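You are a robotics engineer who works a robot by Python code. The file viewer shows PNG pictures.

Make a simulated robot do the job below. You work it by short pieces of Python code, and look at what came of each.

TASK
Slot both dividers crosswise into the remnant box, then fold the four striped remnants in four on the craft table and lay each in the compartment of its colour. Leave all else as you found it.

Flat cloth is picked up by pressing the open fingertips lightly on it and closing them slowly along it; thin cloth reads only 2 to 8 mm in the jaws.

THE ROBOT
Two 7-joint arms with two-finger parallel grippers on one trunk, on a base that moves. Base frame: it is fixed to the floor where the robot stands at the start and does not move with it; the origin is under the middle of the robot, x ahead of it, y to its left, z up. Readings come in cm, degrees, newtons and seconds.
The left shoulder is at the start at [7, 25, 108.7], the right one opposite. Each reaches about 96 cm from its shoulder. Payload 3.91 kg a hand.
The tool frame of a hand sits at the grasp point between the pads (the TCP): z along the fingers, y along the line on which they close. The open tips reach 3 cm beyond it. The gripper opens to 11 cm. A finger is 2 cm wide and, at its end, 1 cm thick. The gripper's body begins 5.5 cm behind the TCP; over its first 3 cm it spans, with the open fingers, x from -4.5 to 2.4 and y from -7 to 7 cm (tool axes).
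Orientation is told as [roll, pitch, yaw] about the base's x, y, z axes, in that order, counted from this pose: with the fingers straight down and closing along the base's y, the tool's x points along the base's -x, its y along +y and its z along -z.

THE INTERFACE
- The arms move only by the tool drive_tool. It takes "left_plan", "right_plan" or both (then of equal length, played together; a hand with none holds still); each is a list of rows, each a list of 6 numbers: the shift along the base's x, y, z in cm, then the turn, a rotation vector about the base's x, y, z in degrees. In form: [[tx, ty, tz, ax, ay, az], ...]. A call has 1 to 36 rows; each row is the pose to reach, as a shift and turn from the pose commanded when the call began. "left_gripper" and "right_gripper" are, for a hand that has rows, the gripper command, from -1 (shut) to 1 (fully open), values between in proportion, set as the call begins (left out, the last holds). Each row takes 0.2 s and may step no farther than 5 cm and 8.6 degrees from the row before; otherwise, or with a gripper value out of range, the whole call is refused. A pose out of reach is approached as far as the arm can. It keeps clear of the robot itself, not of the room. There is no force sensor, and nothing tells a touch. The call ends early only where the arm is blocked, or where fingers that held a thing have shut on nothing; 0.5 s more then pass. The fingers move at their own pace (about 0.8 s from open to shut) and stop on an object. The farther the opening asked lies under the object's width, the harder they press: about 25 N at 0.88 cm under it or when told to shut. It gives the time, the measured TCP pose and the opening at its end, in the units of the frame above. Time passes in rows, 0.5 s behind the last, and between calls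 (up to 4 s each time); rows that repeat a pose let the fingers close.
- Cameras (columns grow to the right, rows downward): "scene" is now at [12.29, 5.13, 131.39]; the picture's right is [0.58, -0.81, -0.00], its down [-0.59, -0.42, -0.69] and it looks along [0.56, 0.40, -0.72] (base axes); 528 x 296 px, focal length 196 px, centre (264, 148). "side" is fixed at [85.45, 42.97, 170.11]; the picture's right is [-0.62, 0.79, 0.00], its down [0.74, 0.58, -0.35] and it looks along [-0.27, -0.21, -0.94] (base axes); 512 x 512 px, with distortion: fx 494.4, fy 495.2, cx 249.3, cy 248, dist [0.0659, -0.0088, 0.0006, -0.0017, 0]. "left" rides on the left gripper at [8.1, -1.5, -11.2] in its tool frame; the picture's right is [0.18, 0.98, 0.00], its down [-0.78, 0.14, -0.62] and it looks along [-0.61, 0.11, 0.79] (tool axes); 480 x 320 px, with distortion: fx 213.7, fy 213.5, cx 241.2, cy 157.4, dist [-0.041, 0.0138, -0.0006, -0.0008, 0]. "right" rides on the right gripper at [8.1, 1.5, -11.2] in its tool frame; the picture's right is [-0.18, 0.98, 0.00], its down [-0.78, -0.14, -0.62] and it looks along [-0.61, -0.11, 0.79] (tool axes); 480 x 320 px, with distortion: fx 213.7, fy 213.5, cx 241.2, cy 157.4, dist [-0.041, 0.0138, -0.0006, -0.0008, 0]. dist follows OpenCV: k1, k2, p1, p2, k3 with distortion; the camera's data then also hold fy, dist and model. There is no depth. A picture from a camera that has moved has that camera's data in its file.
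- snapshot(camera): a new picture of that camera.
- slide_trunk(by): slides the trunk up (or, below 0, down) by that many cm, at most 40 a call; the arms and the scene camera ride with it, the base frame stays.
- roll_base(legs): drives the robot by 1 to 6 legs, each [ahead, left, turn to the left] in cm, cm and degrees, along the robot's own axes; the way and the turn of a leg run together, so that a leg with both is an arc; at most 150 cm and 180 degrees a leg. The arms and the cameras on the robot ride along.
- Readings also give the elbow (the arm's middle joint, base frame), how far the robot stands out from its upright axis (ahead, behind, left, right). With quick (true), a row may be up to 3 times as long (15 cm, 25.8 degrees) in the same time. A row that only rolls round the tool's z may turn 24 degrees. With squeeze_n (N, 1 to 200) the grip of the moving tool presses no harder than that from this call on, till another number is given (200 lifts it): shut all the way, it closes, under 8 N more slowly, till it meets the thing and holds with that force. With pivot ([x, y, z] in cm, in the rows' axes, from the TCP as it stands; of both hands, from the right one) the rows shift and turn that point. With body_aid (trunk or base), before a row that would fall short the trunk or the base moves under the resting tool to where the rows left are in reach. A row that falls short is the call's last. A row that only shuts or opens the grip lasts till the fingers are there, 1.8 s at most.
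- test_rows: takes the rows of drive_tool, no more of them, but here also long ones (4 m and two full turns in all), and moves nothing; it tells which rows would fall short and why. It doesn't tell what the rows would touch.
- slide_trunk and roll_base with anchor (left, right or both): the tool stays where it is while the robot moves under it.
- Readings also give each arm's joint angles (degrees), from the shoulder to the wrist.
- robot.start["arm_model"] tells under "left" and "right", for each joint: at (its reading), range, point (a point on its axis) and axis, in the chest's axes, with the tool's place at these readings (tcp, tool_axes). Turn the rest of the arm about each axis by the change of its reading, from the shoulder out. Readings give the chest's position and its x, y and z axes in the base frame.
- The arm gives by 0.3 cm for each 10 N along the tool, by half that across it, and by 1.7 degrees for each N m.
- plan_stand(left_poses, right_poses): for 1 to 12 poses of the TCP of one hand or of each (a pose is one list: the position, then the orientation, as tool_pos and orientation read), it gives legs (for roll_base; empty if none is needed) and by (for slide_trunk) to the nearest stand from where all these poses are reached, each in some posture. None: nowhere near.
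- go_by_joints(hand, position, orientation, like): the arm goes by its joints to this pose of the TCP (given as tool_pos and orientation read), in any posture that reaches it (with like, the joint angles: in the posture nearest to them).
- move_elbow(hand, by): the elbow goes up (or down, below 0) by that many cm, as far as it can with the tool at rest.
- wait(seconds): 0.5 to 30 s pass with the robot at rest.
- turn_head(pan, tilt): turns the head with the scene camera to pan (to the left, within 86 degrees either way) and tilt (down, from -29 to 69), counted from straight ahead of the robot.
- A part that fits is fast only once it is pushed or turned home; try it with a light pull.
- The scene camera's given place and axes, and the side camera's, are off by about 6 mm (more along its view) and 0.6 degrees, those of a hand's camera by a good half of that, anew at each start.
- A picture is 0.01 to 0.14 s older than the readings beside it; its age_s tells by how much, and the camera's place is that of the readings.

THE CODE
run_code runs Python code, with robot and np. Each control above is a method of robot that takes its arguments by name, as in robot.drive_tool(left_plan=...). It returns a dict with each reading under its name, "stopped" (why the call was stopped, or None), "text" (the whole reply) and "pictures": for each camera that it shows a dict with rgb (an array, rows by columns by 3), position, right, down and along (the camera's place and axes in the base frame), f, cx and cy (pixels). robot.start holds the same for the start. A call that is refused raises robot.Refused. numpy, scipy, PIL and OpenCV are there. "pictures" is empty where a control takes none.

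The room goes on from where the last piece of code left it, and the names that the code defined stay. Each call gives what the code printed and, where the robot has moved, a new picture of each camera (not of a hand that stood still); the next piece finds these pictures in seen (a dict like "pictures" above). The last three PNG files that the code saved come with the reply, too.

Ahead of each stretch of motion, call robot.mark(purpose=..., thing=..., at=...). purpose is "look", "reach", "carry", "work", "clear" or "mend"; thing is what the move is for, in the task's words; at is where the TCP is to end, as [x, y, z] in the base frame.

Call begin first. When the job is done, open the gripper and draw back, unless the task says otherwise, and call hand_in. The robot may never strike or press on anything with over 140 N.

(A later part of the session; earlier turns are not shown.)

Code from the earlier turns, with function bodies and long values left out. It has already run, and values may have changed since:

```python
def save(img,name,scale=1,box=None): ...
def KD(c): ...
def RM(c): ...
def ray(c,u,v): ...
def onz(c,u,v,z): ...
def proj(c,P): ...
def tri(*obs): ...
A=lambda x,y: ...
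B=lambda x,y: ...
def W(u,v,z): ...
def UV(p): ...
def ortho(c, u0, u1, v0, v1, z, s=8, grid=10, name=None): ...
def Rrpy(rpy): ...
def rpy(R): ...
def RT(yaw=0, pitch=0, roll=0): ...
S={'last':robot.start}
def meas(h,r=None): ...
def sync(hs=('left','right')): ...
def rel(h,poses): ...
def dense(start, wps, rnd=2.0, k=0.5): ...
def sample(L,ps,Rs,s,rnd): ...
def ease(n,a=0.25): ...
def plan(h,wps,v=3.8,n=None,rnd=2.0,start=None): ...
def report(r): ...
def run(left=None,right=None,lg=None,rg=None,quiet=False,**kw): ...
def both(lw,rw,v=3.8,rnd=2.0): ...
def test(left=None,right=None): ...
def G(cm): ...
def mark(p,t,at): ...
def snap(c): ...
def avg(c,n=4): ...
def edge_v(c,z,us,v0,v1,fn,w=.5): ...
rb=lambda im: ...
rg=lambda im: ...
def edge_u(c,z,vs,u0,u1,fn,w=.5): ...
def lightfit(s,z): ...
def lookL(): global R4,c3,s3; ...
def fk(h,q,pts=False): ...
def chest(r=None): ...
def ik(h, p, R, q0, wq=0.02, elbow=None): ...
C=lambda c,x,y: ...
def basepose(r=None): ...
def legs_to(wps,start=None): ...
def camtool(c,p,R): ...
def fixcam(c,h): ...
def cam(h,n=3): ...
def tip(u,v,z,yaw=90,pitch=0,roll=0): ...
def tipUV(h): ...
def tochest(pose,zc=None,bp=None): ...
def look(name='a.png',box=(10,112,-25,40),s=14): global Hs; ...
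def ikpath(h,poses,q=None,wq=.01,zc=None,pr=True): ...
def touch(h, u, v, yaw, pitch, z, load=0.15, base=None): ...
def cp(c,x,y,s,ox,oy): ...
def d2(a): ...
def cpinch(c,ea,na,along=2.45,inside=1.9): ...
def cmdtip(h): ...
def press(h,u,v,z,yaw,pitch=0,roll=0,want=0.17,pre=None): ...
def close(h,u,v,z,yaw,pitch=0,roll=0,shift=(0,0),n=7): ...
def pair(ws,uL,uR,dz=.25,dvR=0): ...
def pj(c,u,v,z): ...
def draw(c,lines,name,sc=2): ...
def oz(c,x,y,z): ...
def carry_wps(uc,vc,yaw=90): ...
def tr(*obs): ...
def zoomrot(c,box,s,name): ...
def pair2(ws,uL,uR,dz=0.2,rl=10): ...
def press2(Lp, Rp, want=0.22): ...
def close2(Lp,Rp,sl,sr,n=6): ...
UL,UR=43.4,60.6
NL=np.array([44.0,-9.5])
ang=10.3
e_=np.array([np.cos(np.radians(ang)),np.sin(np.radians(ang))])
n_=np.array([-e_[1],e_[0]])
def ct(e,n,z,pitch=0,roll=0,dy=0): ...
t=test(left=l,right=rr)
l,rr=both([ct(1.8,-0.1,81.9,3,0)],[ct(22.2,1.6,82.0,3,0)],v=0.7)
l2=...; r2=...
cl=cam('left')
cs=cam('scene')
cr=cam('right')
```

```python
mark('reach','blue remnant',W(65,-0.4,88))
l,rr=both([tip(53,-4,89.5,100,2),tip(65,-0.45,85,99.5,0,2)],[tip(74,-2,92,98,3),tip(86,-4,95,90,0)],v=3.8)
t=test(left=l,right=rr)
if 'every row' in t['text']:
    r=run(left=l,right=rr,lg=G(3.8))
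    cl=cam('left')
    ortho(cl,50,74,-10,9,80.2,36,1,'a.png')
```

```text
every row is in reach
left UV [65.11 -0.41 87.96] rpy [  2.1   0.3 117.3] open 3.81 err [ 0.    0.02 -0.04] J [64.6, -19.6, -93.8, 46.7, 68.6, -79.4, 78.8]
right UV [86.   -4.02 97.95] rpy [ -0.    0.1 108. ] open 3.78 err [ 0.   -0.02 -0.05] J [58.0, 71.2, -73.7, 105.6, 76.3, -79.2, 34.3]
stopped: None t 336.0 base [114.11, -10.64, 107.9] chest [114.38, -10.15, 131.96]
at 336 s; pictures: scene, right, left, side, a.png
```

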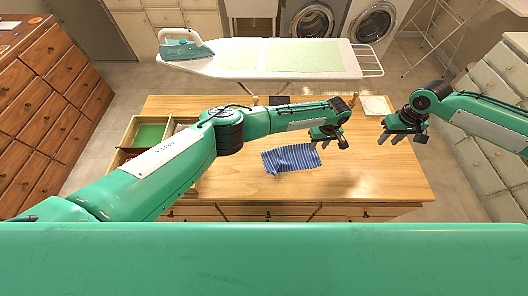

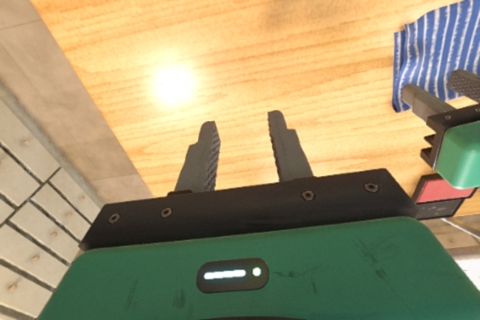

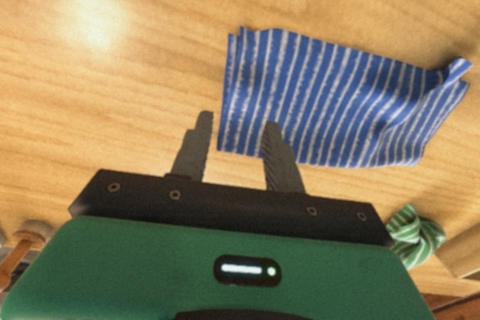

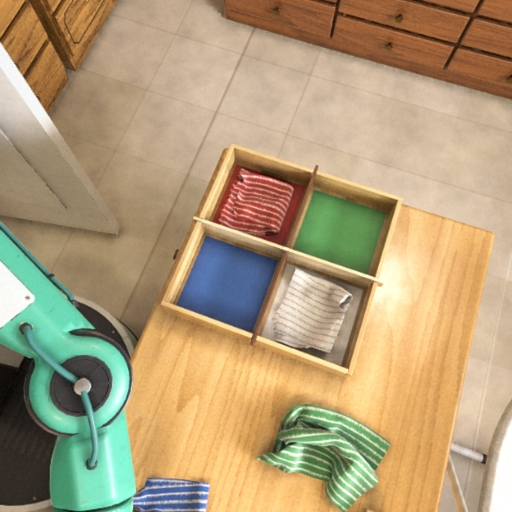

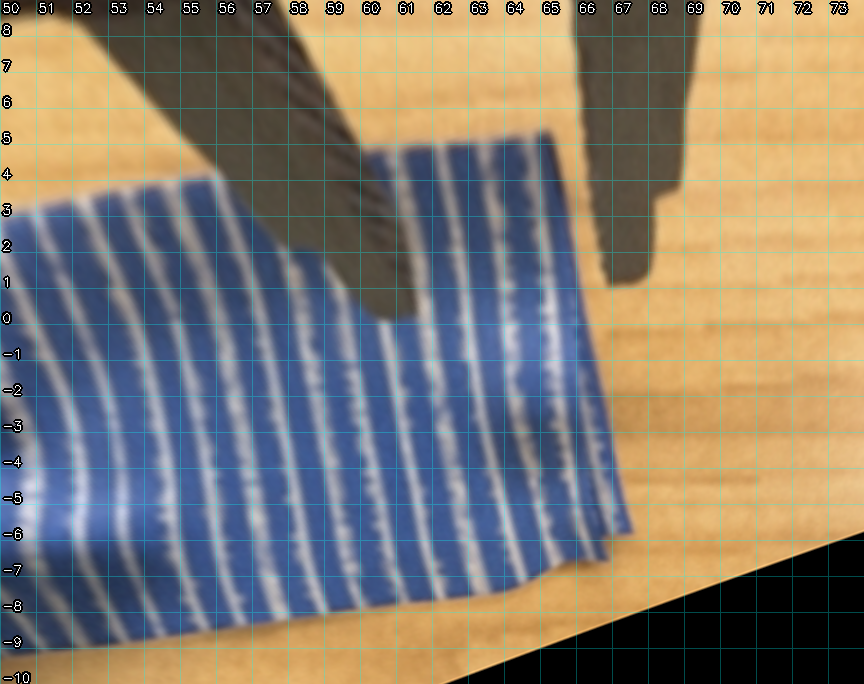

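```python
M0=np.array([43.0,-4.7]); fy=100.8; a_=np.array(d2(fy-90))[:2]
def st(s,z,roll,dn=0,yaw=None):
    p=M0+s*a_+dn*np.array([-a_[1],a_[0]]); return tip(p[0],p[1],z,fy if yaw is None else yaw,0,roll)
pc=np.array([65.17,-0.55])
mark('reach','blue remnant',W(pc[0],pc[1],82.9))
e=tip(pc[0],pc[1],80.6,fy,0,2)
r=run(left=plan('left',[e],v=2.2)+plan('left',[tip(pc[0],pc[1],79.9,fy,0,2)],start=e,n=2),quiet=True)
print(tipUV('left'))
mark('work','blue remnant',W(*(M0+1.5*a_),85))
close('left',pc[0],pc[1],79.9,fy,0,2,shift=tuple(-1.6*a_))
cl=cam('left'); ortho(cl,50,74,-10,9,80.2,30,1,'b.png')
print(S['last']['left_opening'])
```

```text
[65.13 -0.52 82.31]
left opening 1.12 0.0
0.0
at 339 s; pictures: scene, left, side, b.png
```

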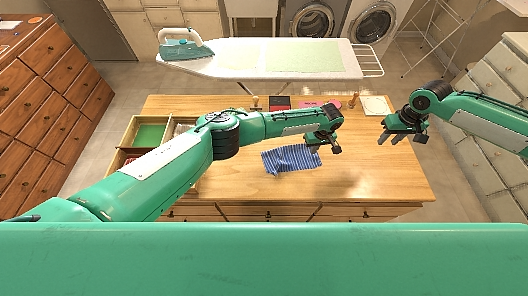

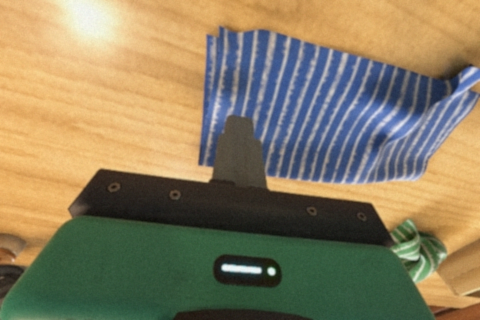

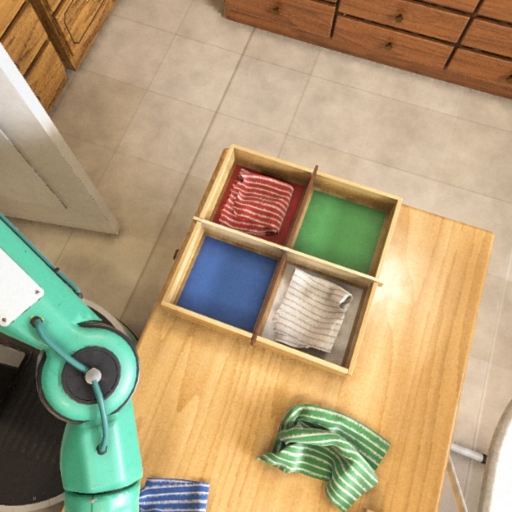

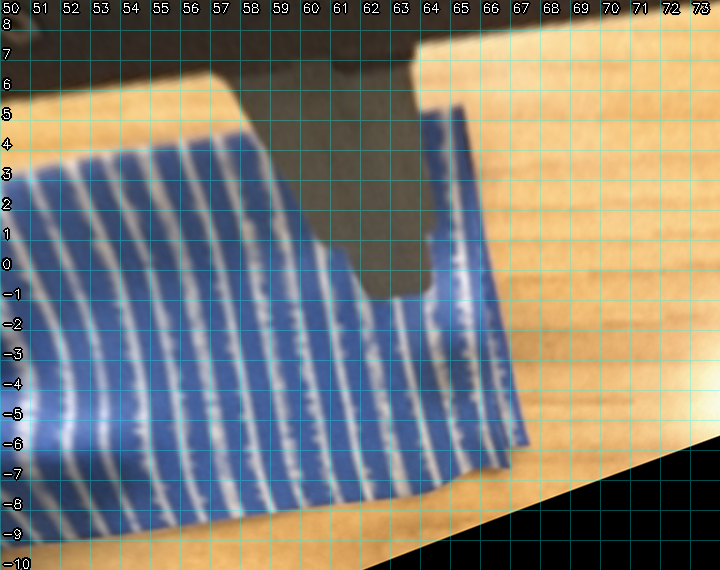

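```python
print(S['last']['text'][:900])
print(cmdtip('left'), tipUV('left'))
sync(); print(cmdtip('left'))
t=test(left=plan('left',[tip(pc[0],pc[1],82.5,fy,0,2),tip(pc[0],pc[1],79.9,fy,0,2)],v=1))
```

```text
clock: 339.5
left_tool_pos: [117.71, 47.89, 85.36]
left_orientation: [2.2, 0.3, 118.1]
left_opening: 0.0
left_joint angles: [62.2, -18.0, -94.3, 47.3, 66.7, -77.9, 79.3]
left_elbow: [91.58, 23.98, 114.41]
right_tool_pos: [139.96, 51.56, 97.95]
right_orientation: [-0.1, 0.1, 108.0]
right_opening: 3.78
right_joint angles: [58.0, 71.2, -73.7, 105.6, 76.3, -79.3, 34.3]
right_elbow: [167.2, 27.39, 124.69]
left joints allow a turn about the tool's z of: [250.0, -90.0]
trunk travel left (down, up): [-75.5, 18.5]
robot x, y, heading: [114.11, -10.63, 107.9]
stands out: [60.0, 29.0, 32.0, 70.0]
chest position: [114.35, -10.16, 131.96]
chest axes: [[-0.3096, 0.9509, -0.0036], [-0.9509, -0.3096, 0.0025], [0.0012, 0.0042, 1.0]]
head pan, tilt: [-0.1, 57.9]
[63.6  -0.85 79.95] [63.58 -0.75 82.36]
[63.58 -0.75 82.36]
left hand would fall short: row 4, 5, 6 (row 4: the arm would meet the robot's body; short by 0.4 cm and 0.0 degrees; the last pose is in reach with the trunk moved by -10.0 cm; with body_aid the robot looks for a place from which the rows are in reach)
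at 339 s; pictures: scene, side
```

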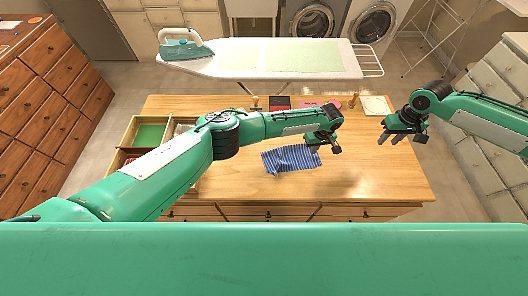

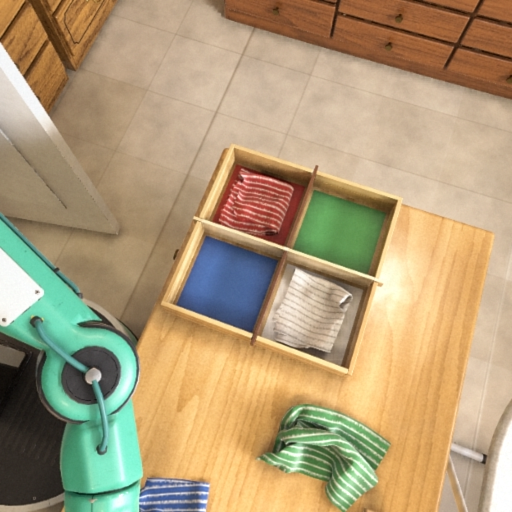

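```python
mark('reach','blue remnant',W(pc[0],pc[1],82.9))
r=robot.slide_trunk(by=-10,anchor='both'); S['last']=r; sync()
print(r['stopped'],r['chest_position'] if 'chest_position' in r else '',tipUV('left'),tipUV('right'))
e=tip(pc[0],pc[1],82.2,fy,0,2)
p=plan('left',[e],n=3)+plan('left',[tip(pc[0],pc[1],80.6,fy,0,2)],start=e,n=2)+[tip(pc[0],pc[1],80.25,fy,0,2),tip(pc[0],pc[1],79.9,fy,0,2)]
t=test(left=p)
if 'every row' in t['text']:
    r=run(left=p,lg=G(3.8),squeeze_n=25); print(tipUV('left'))
    cl=cam('left'); ortho(cl,50,74,-10,9,80.2,30,1,'b.png')
```

```text
None  [63.54 -0.79 82.52] [86.05 -4.05 95.  ]
every row is in reach
left UV [65.31 -0.53 83.11] rpy [  1.6   0.  118.6] open 3.78 err [0.04 0.01 0.21] J [68.1, -17.9, -91.5, 52.7, 69.8, -83.3, 82.9]
right UV [86.   -4.09 97.98] rpy [ -0.2   0.1 108. ] open 3.78 err [-0.03 -0.06 -0.02] J [67.3, 73.7, -70.9, 109.3, 82.9, -89.6, 34.6]
stopped: None t 343.2 base [114.11, -10.63, 107.9] chest [114.31, -10.3, 122.23]
[65.23 -0.55 80.11]
at 343 s; pictures: scene, left, side, b.png
```

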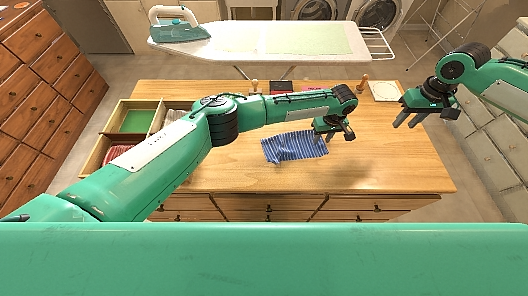

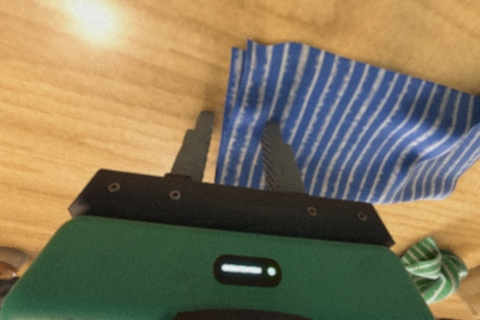

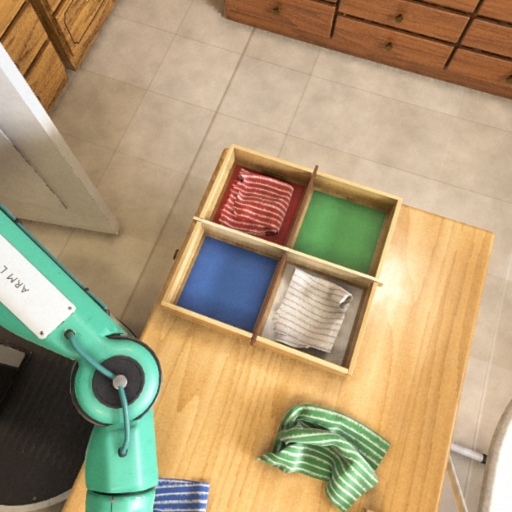

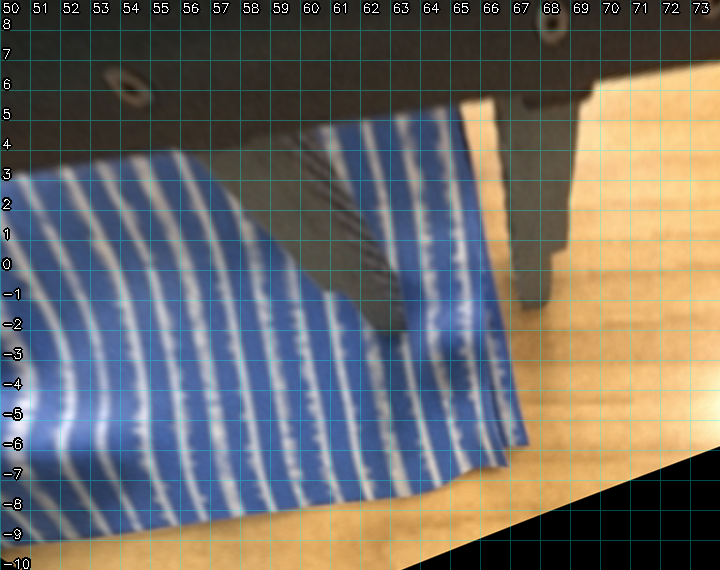

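```python
mark('work','blue remnant',W(*(M0+1.5*a_),85))
close('left',pc[0],pc[1],79.9,fy,0,2,shift=tuple(-1.6*a_))
o=S['last']['left_opening']
p=plan('left',[st(20.3,83,0),st(17.3,87,-10),st(12.6,88.4,-20),st(7.9,87,-30),st(5.2,84.7,-36)],v=2.3)
t=test(left=p)
if 0.25<o<0.7 and 'every row' in t['text']:
    r=run(left=p)
cl=cam('left'); cs=cam('scene')
ortho(cl,36,66,-14,8,80.2,28,2,'a.png'); ortho(cs,36,66,-14,10,80.2,24,2,'b.png'); zoomrot(cl,(140,0,380,190),4,'c.png')
```

```text
left opening 1.72 0.22
every row is in reach
at 346 s; pictures: scene, left, side, a.png, b.png, c.png
```

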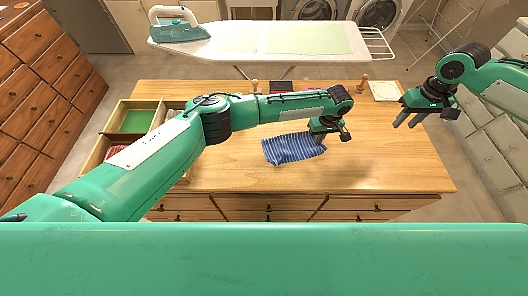

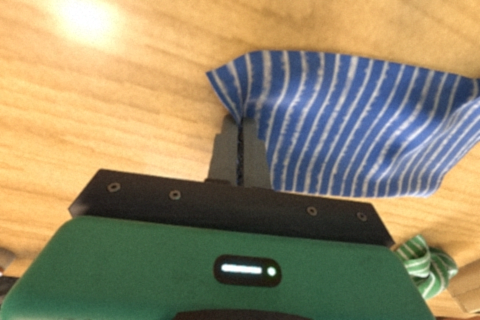

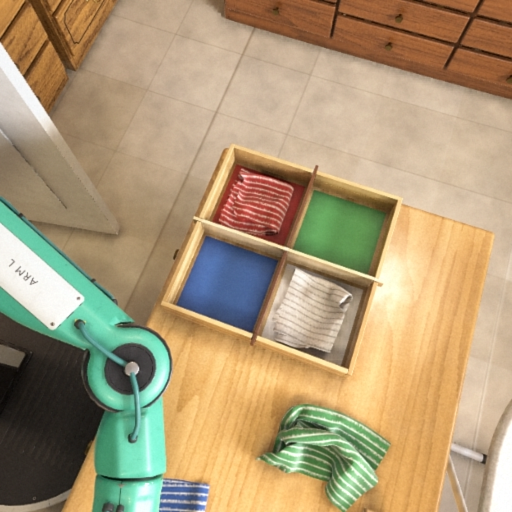

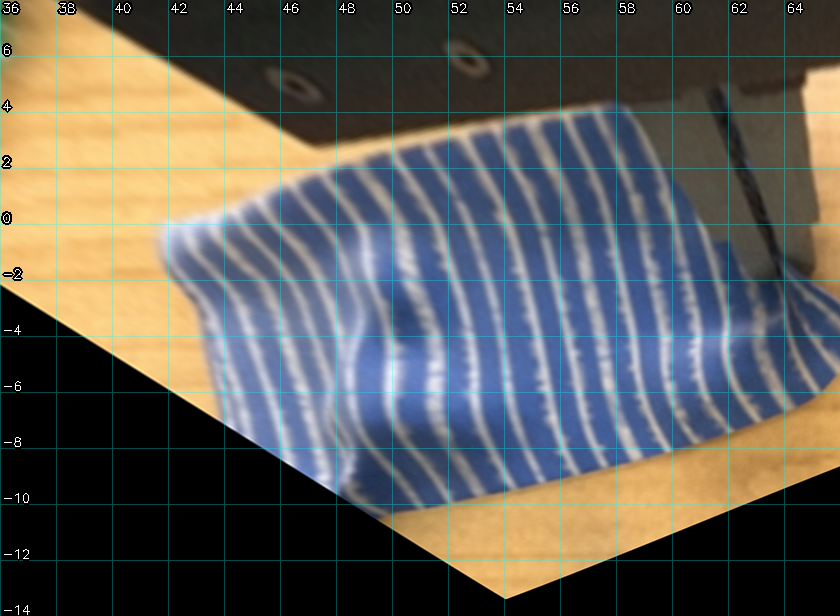

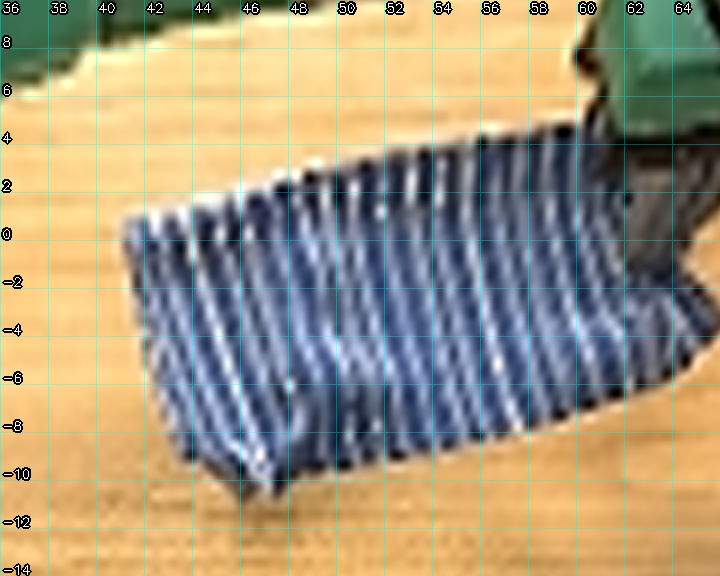

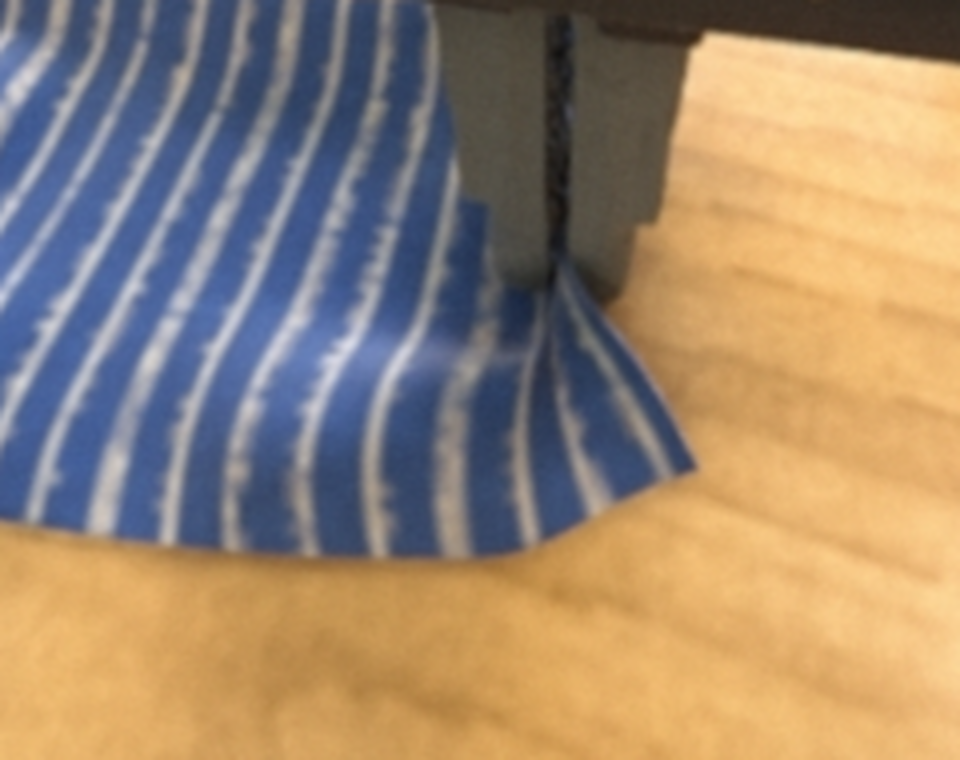

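```python
cr=cam('right',8); cs=cam('scene',6)
print(pj(cr,64,-1,80.5))
zoomrot(cr,(370,10,480,130),8,'a.png'); save(cs['rgb'],'b.png',14,(290,118,350,172))
```

```text
[415.47  66.47]
at 346 s; pictures: a.png, b.png
```

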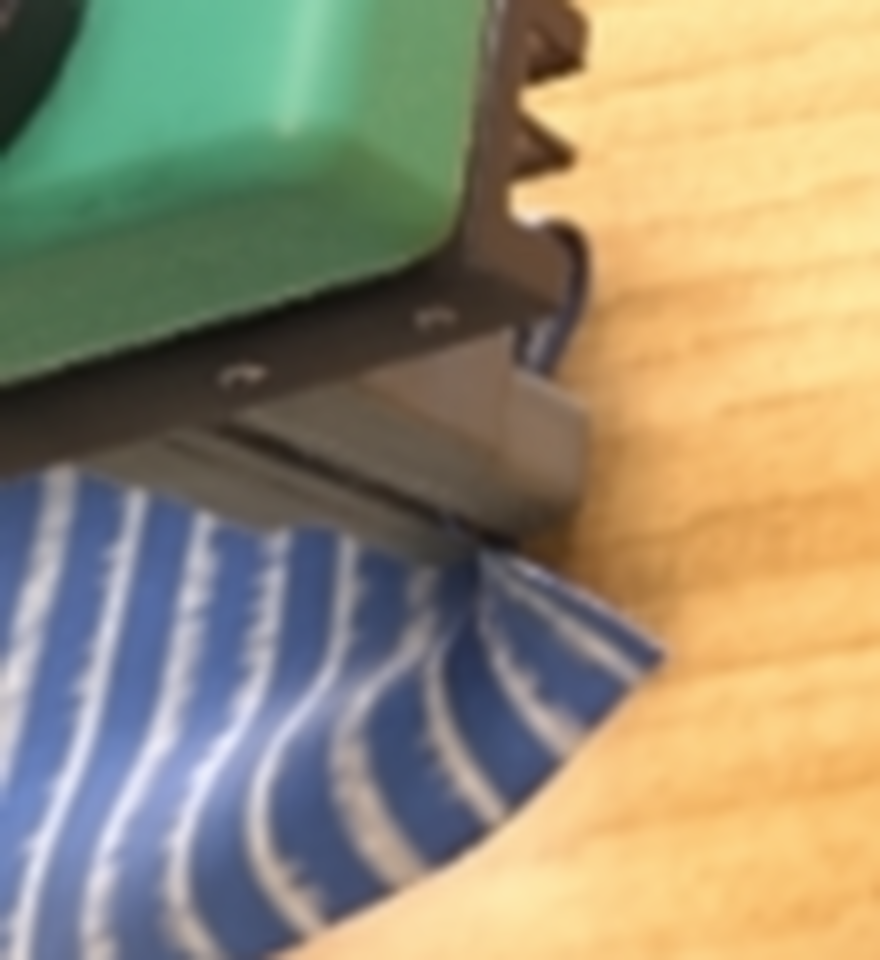

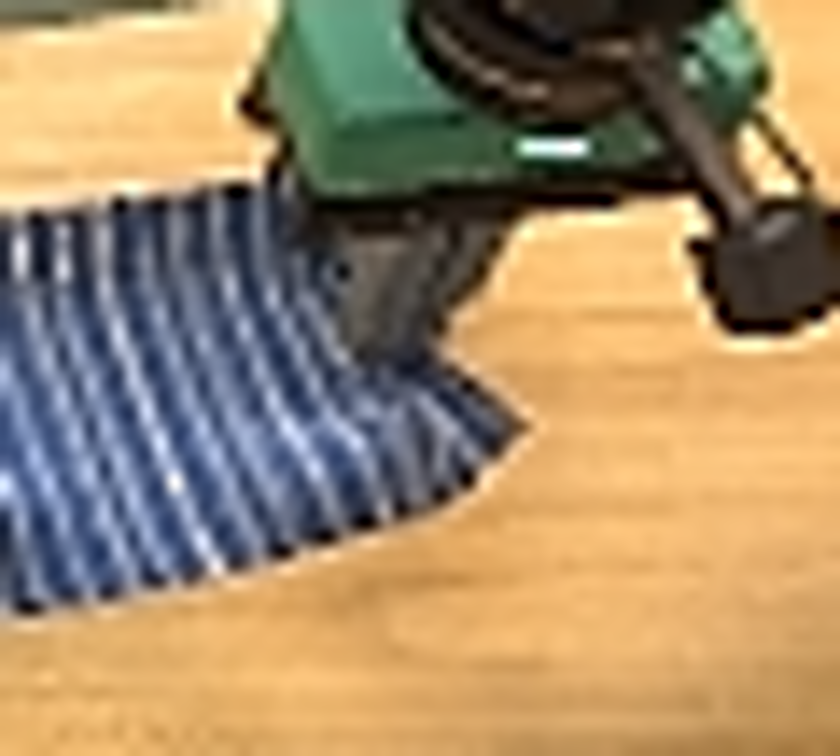

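```python
r=run(left=plan('left',[st(20.3,83,0),st(19.2,85,-4)],v=2.0))
cr=cam('right',6); cl=cam('left'); cs=cam('scene')
zoomrot(cr,(350,0,480,130),7,'a.png'); zoomrot(cl,(140,0,380,190),4,'b.png'); save(cs['rgb'],'c.png',9,(250,110,350,180))
```

```text
left UV [61.7  -1.17 87.93] rpy [ -4.1  -0.3 118.7] open 0.22 err [ 0.05 -0.01 -0.06] J [70.9, -7.4, -88.3, 71.0, 70.4, -83.4, 89.2]
right UV [86.02 -4.04 97.95] rpy [ -0.2   0.1 108. ] open 3.78 err [-0.02  0.   -0.05] J [67.4, 73.8, -70.7, 109.4, 83.1, -89.8, 34.6]
stopped: None t 347.0 base [114.11, -10.63, 107.9] chest [114.27, -10.23, 122.06]
at 347 s; pictures: scene, left, side, a.png, b.png, c.png
```

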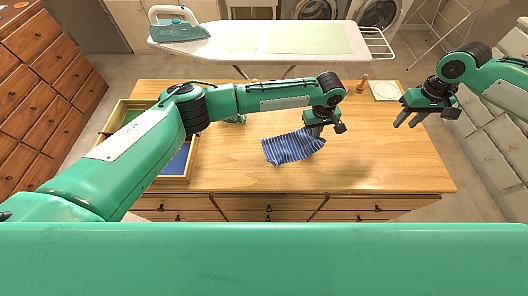

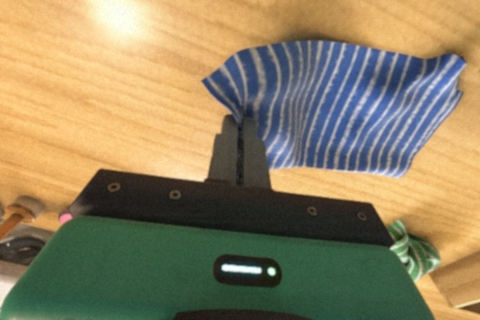

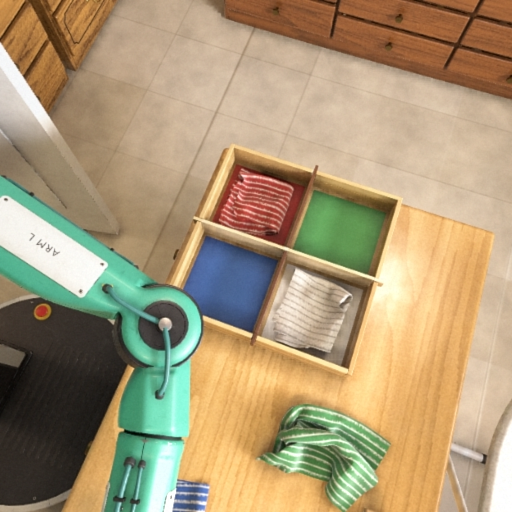

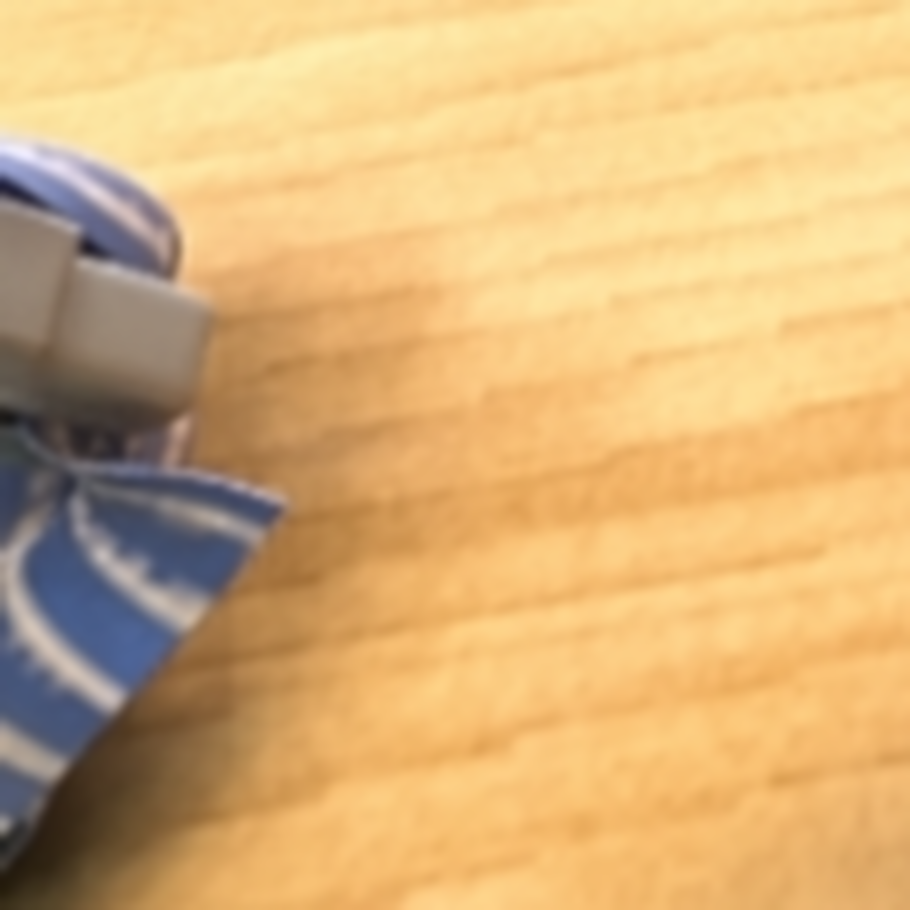

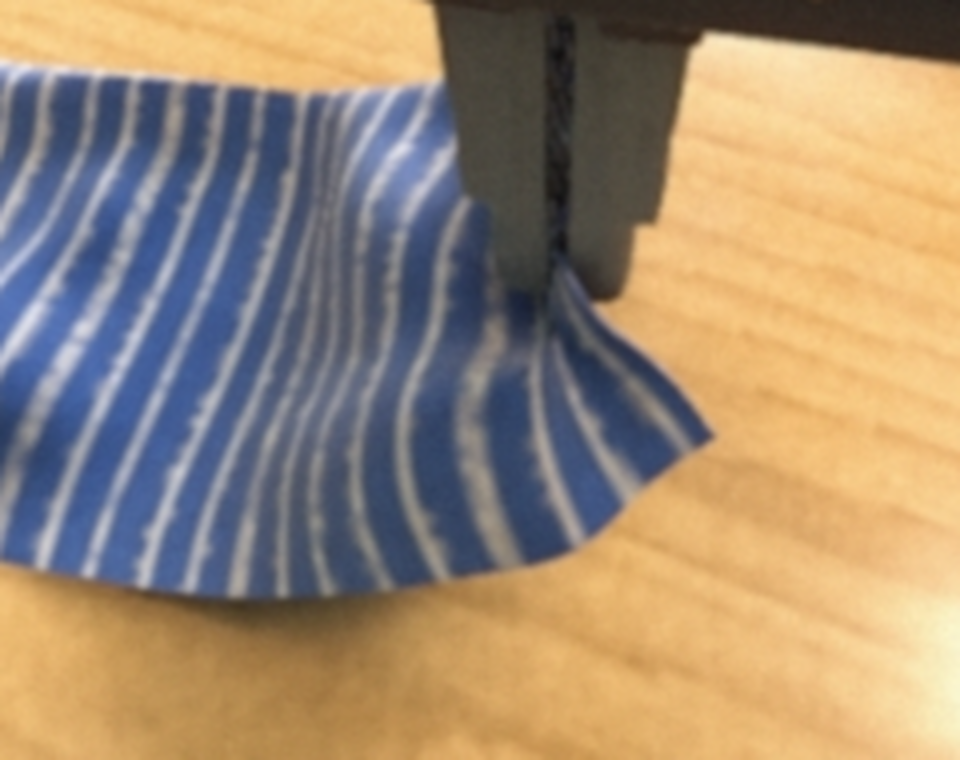

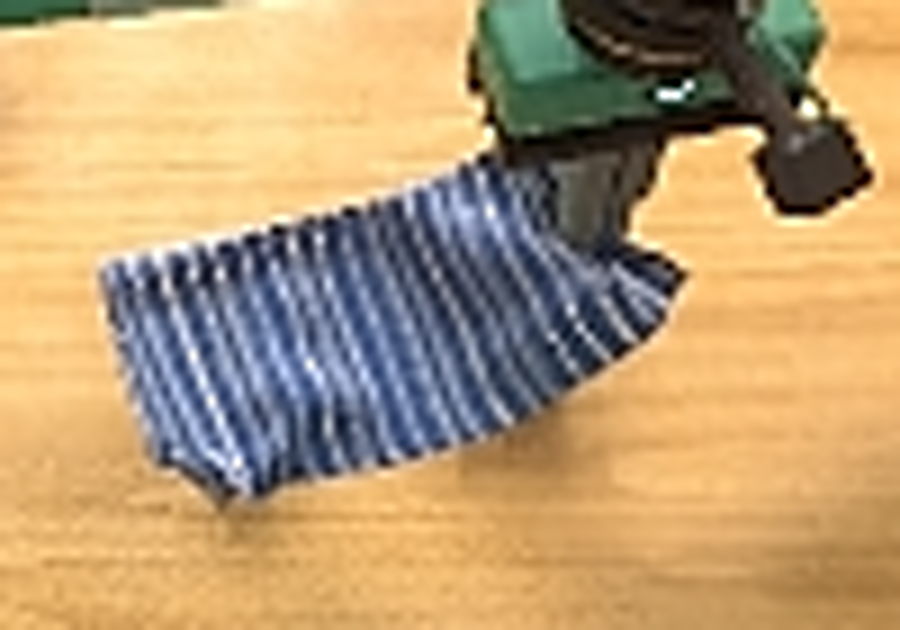

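```python
r=run(left=plan('left',[st(16.8,87.2,-14)],v=2.0))
cr=cam('right',6); cl=cam('left'); cs=cam('scene')
zoomrot(cr,(370,0,480,130),7,'a.png'); zoomrot(cl,(140,0,380,190),4,'b.png'); save(cs['rgb'],'c.png',9,(250,110,350,180))
```

```text
left UV [58.77 -1.74 90.03] rpy [-14.1   0.  118.7] open 0.22 err [-0.   -0.05 -0.08] J [69.4, 1.9, -84.9, 83.9, 68.5, -77.7, 91.4]
right UV [85.96 -4.03 97.95] rpy [ -0.2   0.1 108. ] open 3.78 err [-0.08 -0.01 -0.05] J [67.4, 73.8, -70.7, 109.4, 83.1, -89.7, 34.6]
stopped: None t 348.0 base [114.11, -10.63, 107.9] chest [114.22, -10.25, 122.06]
at 348 s; pictures: scene, left, side, a.png, b.png, c.png
```

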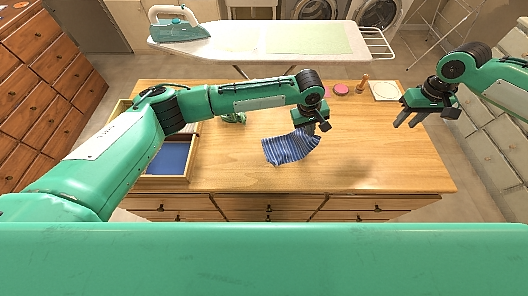

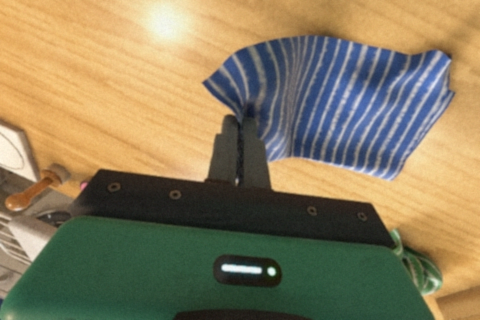

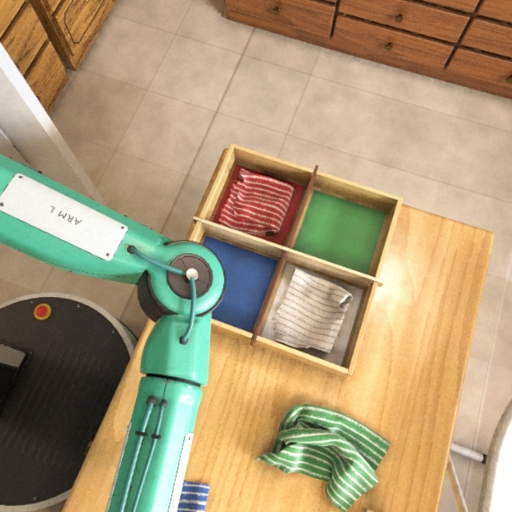

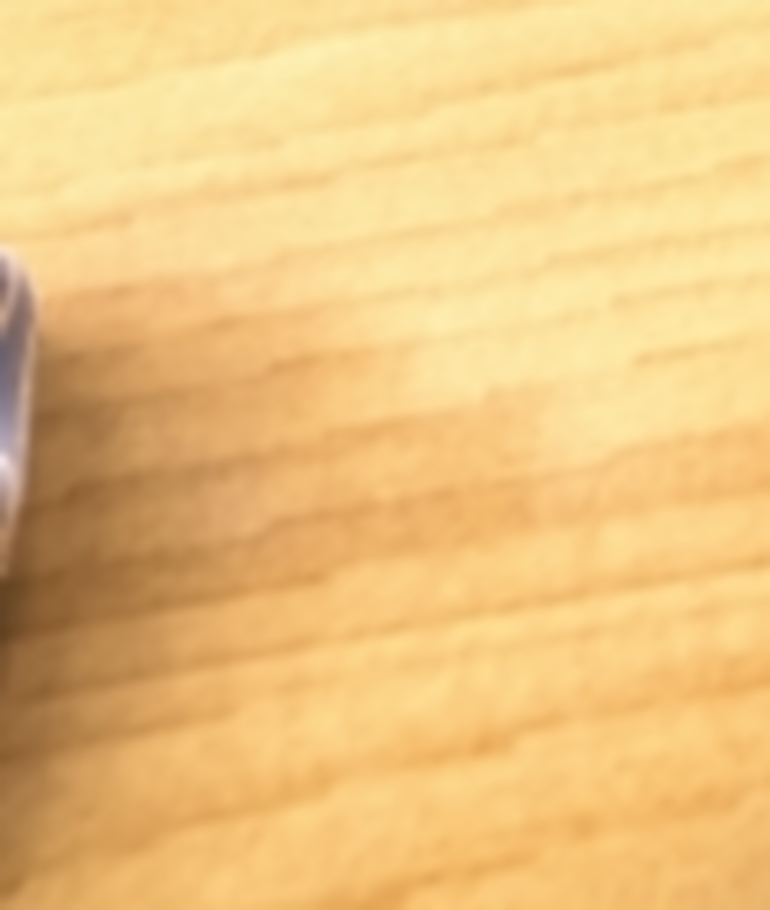

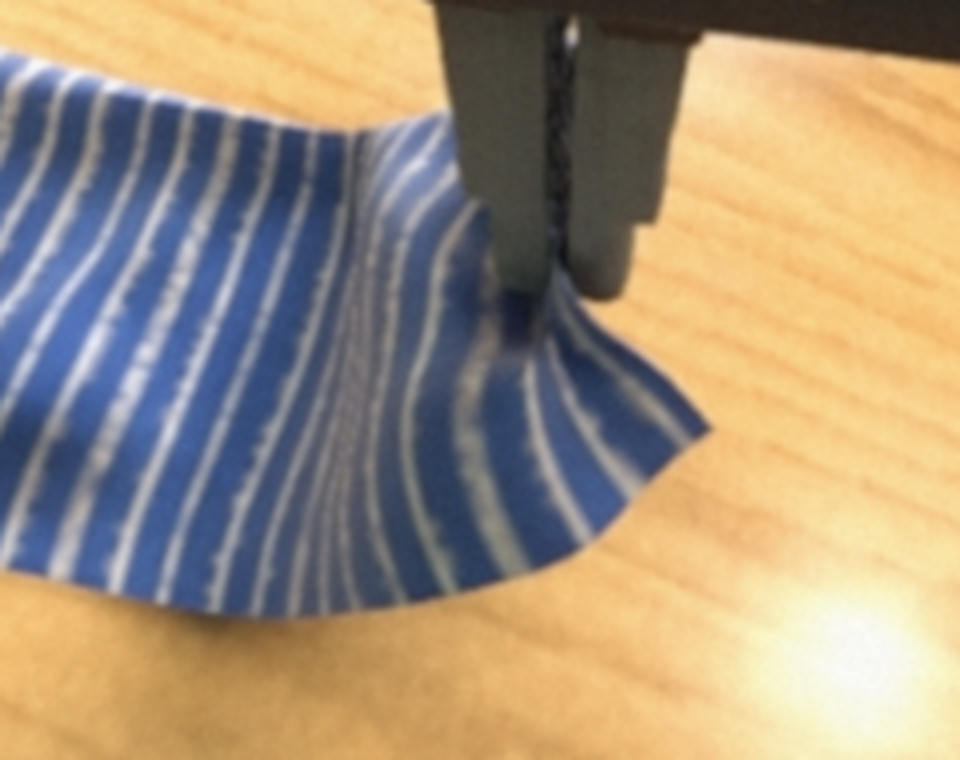

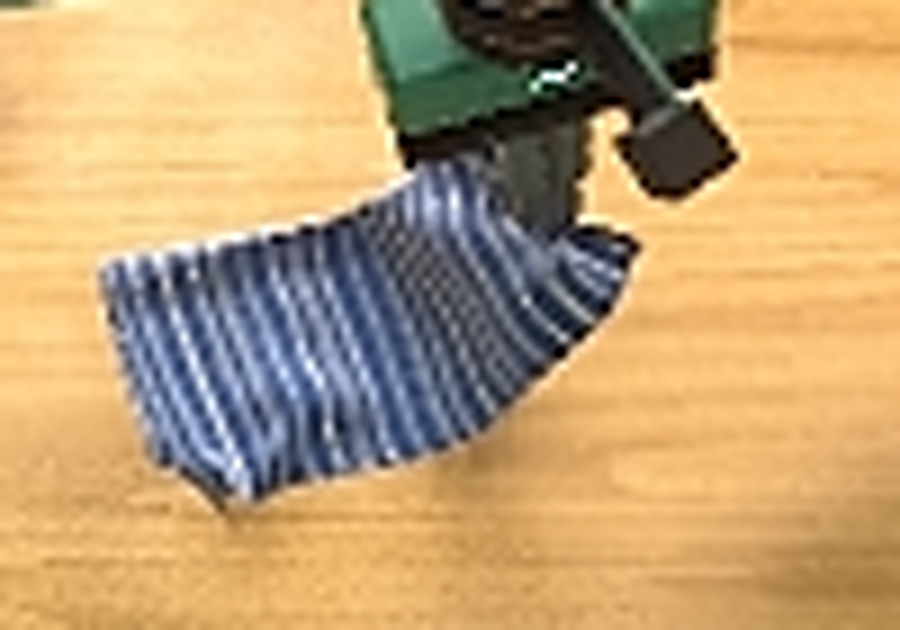

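```python
print(pj(cr,*tipUV('left')))
zoomrot(cr,(300,0,420,130),8,'a.png')
```

```text
[507.26  69.93]
at 348 s; pictures: a.png
```

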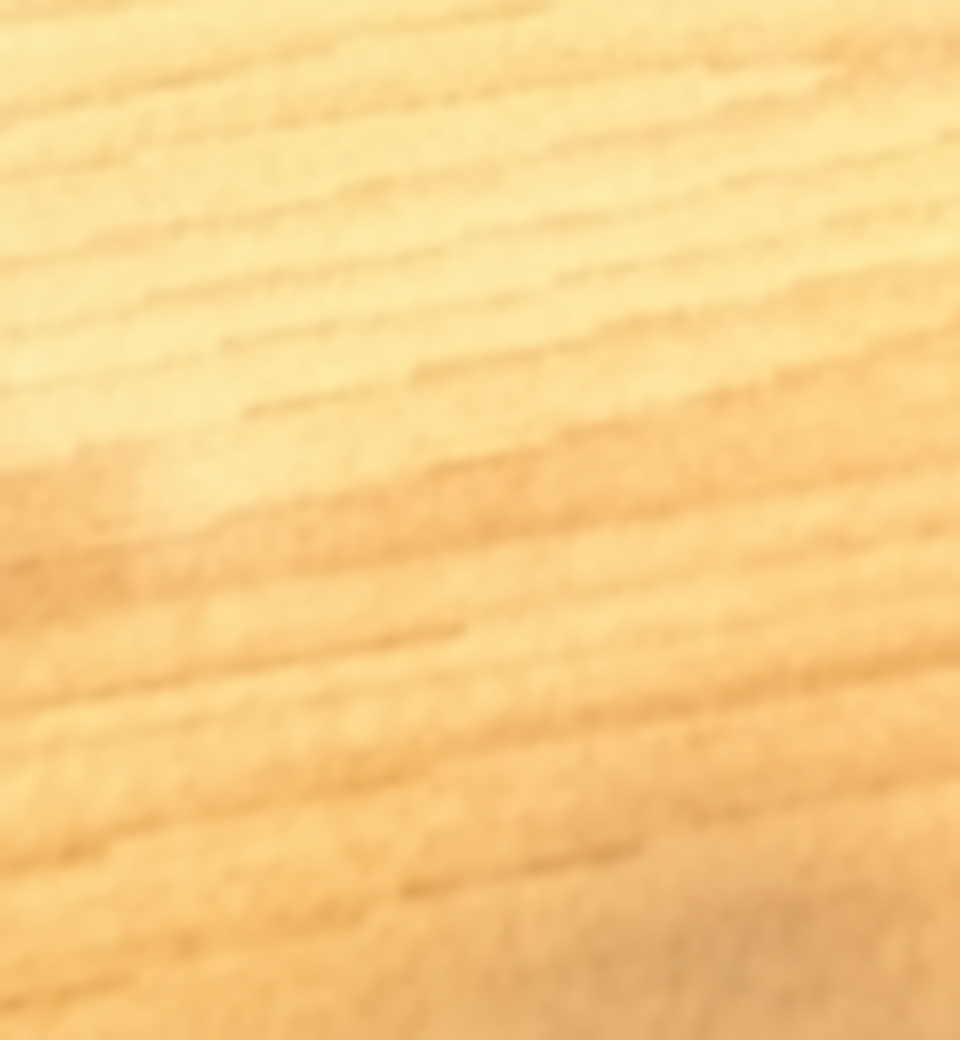

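```python
mark('look','blue remnant',W(81,-3,92))
p=plan('right',[tip(79,-3,89.5,90,0,35)],v=3.8)
t=test(right=p)
if 'every row' in t['text']:
    r=run(right=p,quiet=True)
    cr=cam('right',6); c=pj(cr,*tipUV('left')); print(c)
    x0=int(min(max(c[0]-90,0),300)); zoomrot(cr,(x0,0,x0+180,180),6,'a.png')
```

```text
every row is in reach
[361.76  63.47]
at 350 s; pictures: scene, right, side, a.png
```

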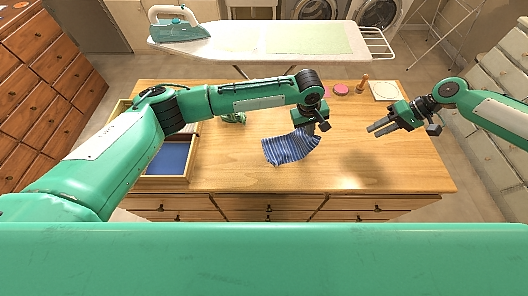

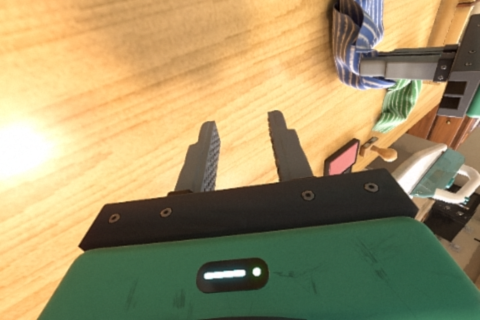

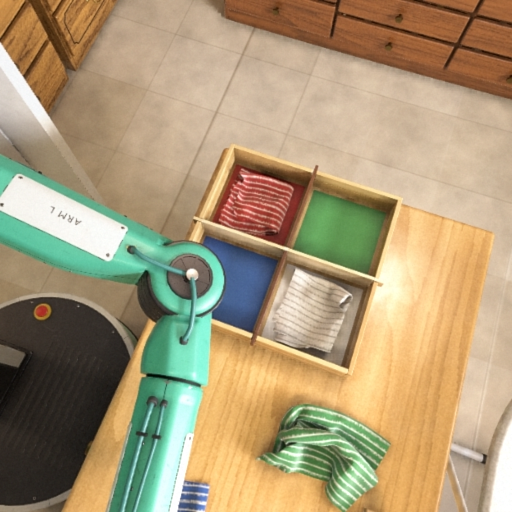

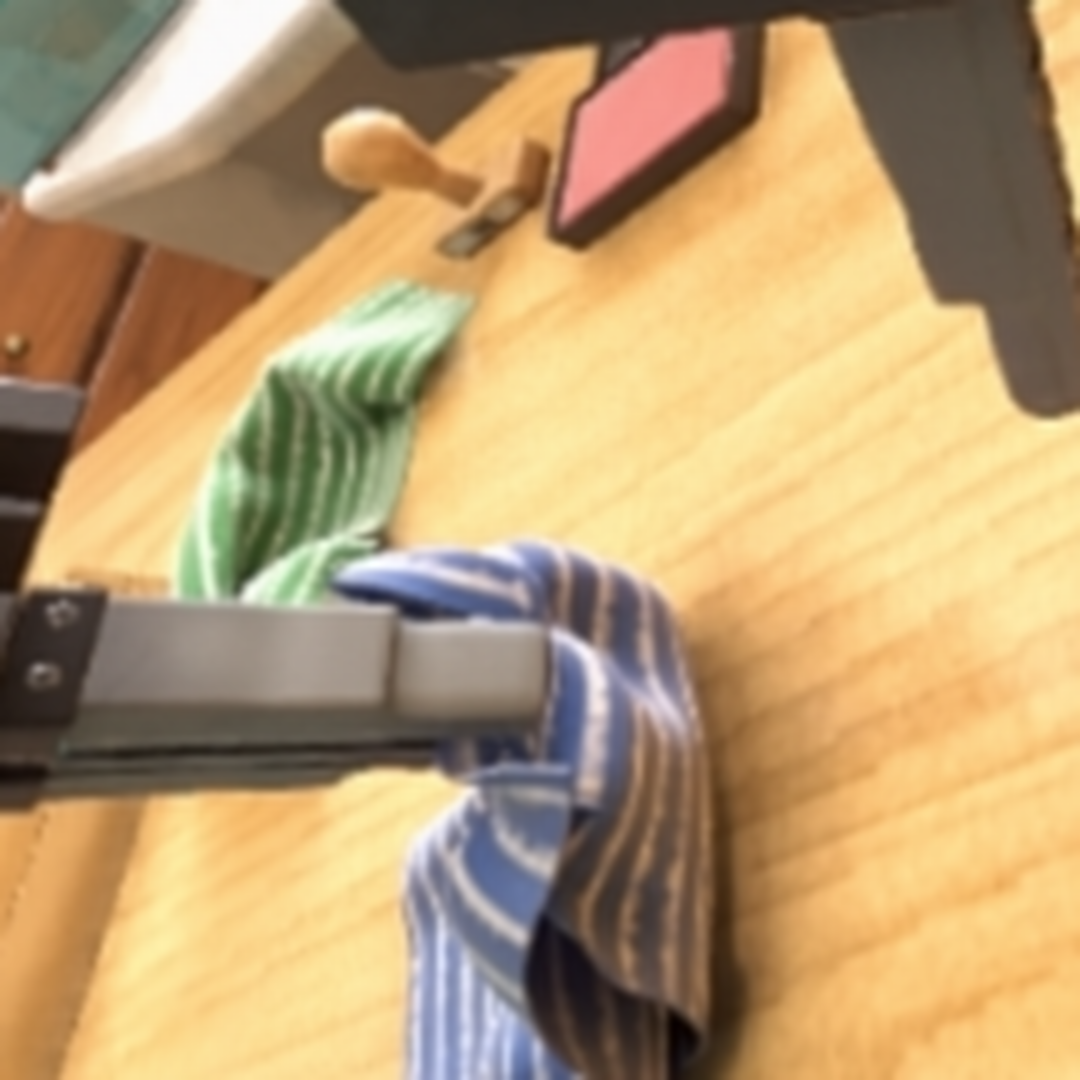

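```python
mark('work','blue remnant',W(*(M0+1.5*a_),85))
M0=np.array([43.1,-5.0])
p=plan('left',[st(12.6,88.6,-22),st(7.9,87.2,-30),st(5.0,84.8,-36)],v=2.2)
t=test(left=p)
if 'every row' in t['text']:
    r=run(left=p)
cl=cam('left'); cs=cam('scene'); cr=cam('right')
ortho(cl,36,66,-14,8,80.2,28,2,'a.png'); ortho(cs,36,66,-14,10,80.2,24,2,'b.png'); zoomrot(cl,(140,0,380,190),4,'c.png')
```

```text
every row is in reach
left UV [46.31 -4.42 87.17] rpy [-36.3  -0.2 118.9] open 0.22 err [ 0.03 -0.01 -0.06] J [57.6, 28.7, -81.1, 106.8, 63.2, -54.6, 85.6]
right UV [80.73 -3.01 91.9 ] rpy [ 35.2  -0.2 107.4] open 3.78 err [ 0.02 -0.01 -0.06] J [53.7, 73.6, -67.4, 99.3, 112.6, -66.5, 14.9]
stopped: None t 351.6 base [114.11, -10.63, 107.9] chest [114.2, -10.25, 122.04]
at 352 s; pictures: scene, left, side, a.png, b.png, c.png
```

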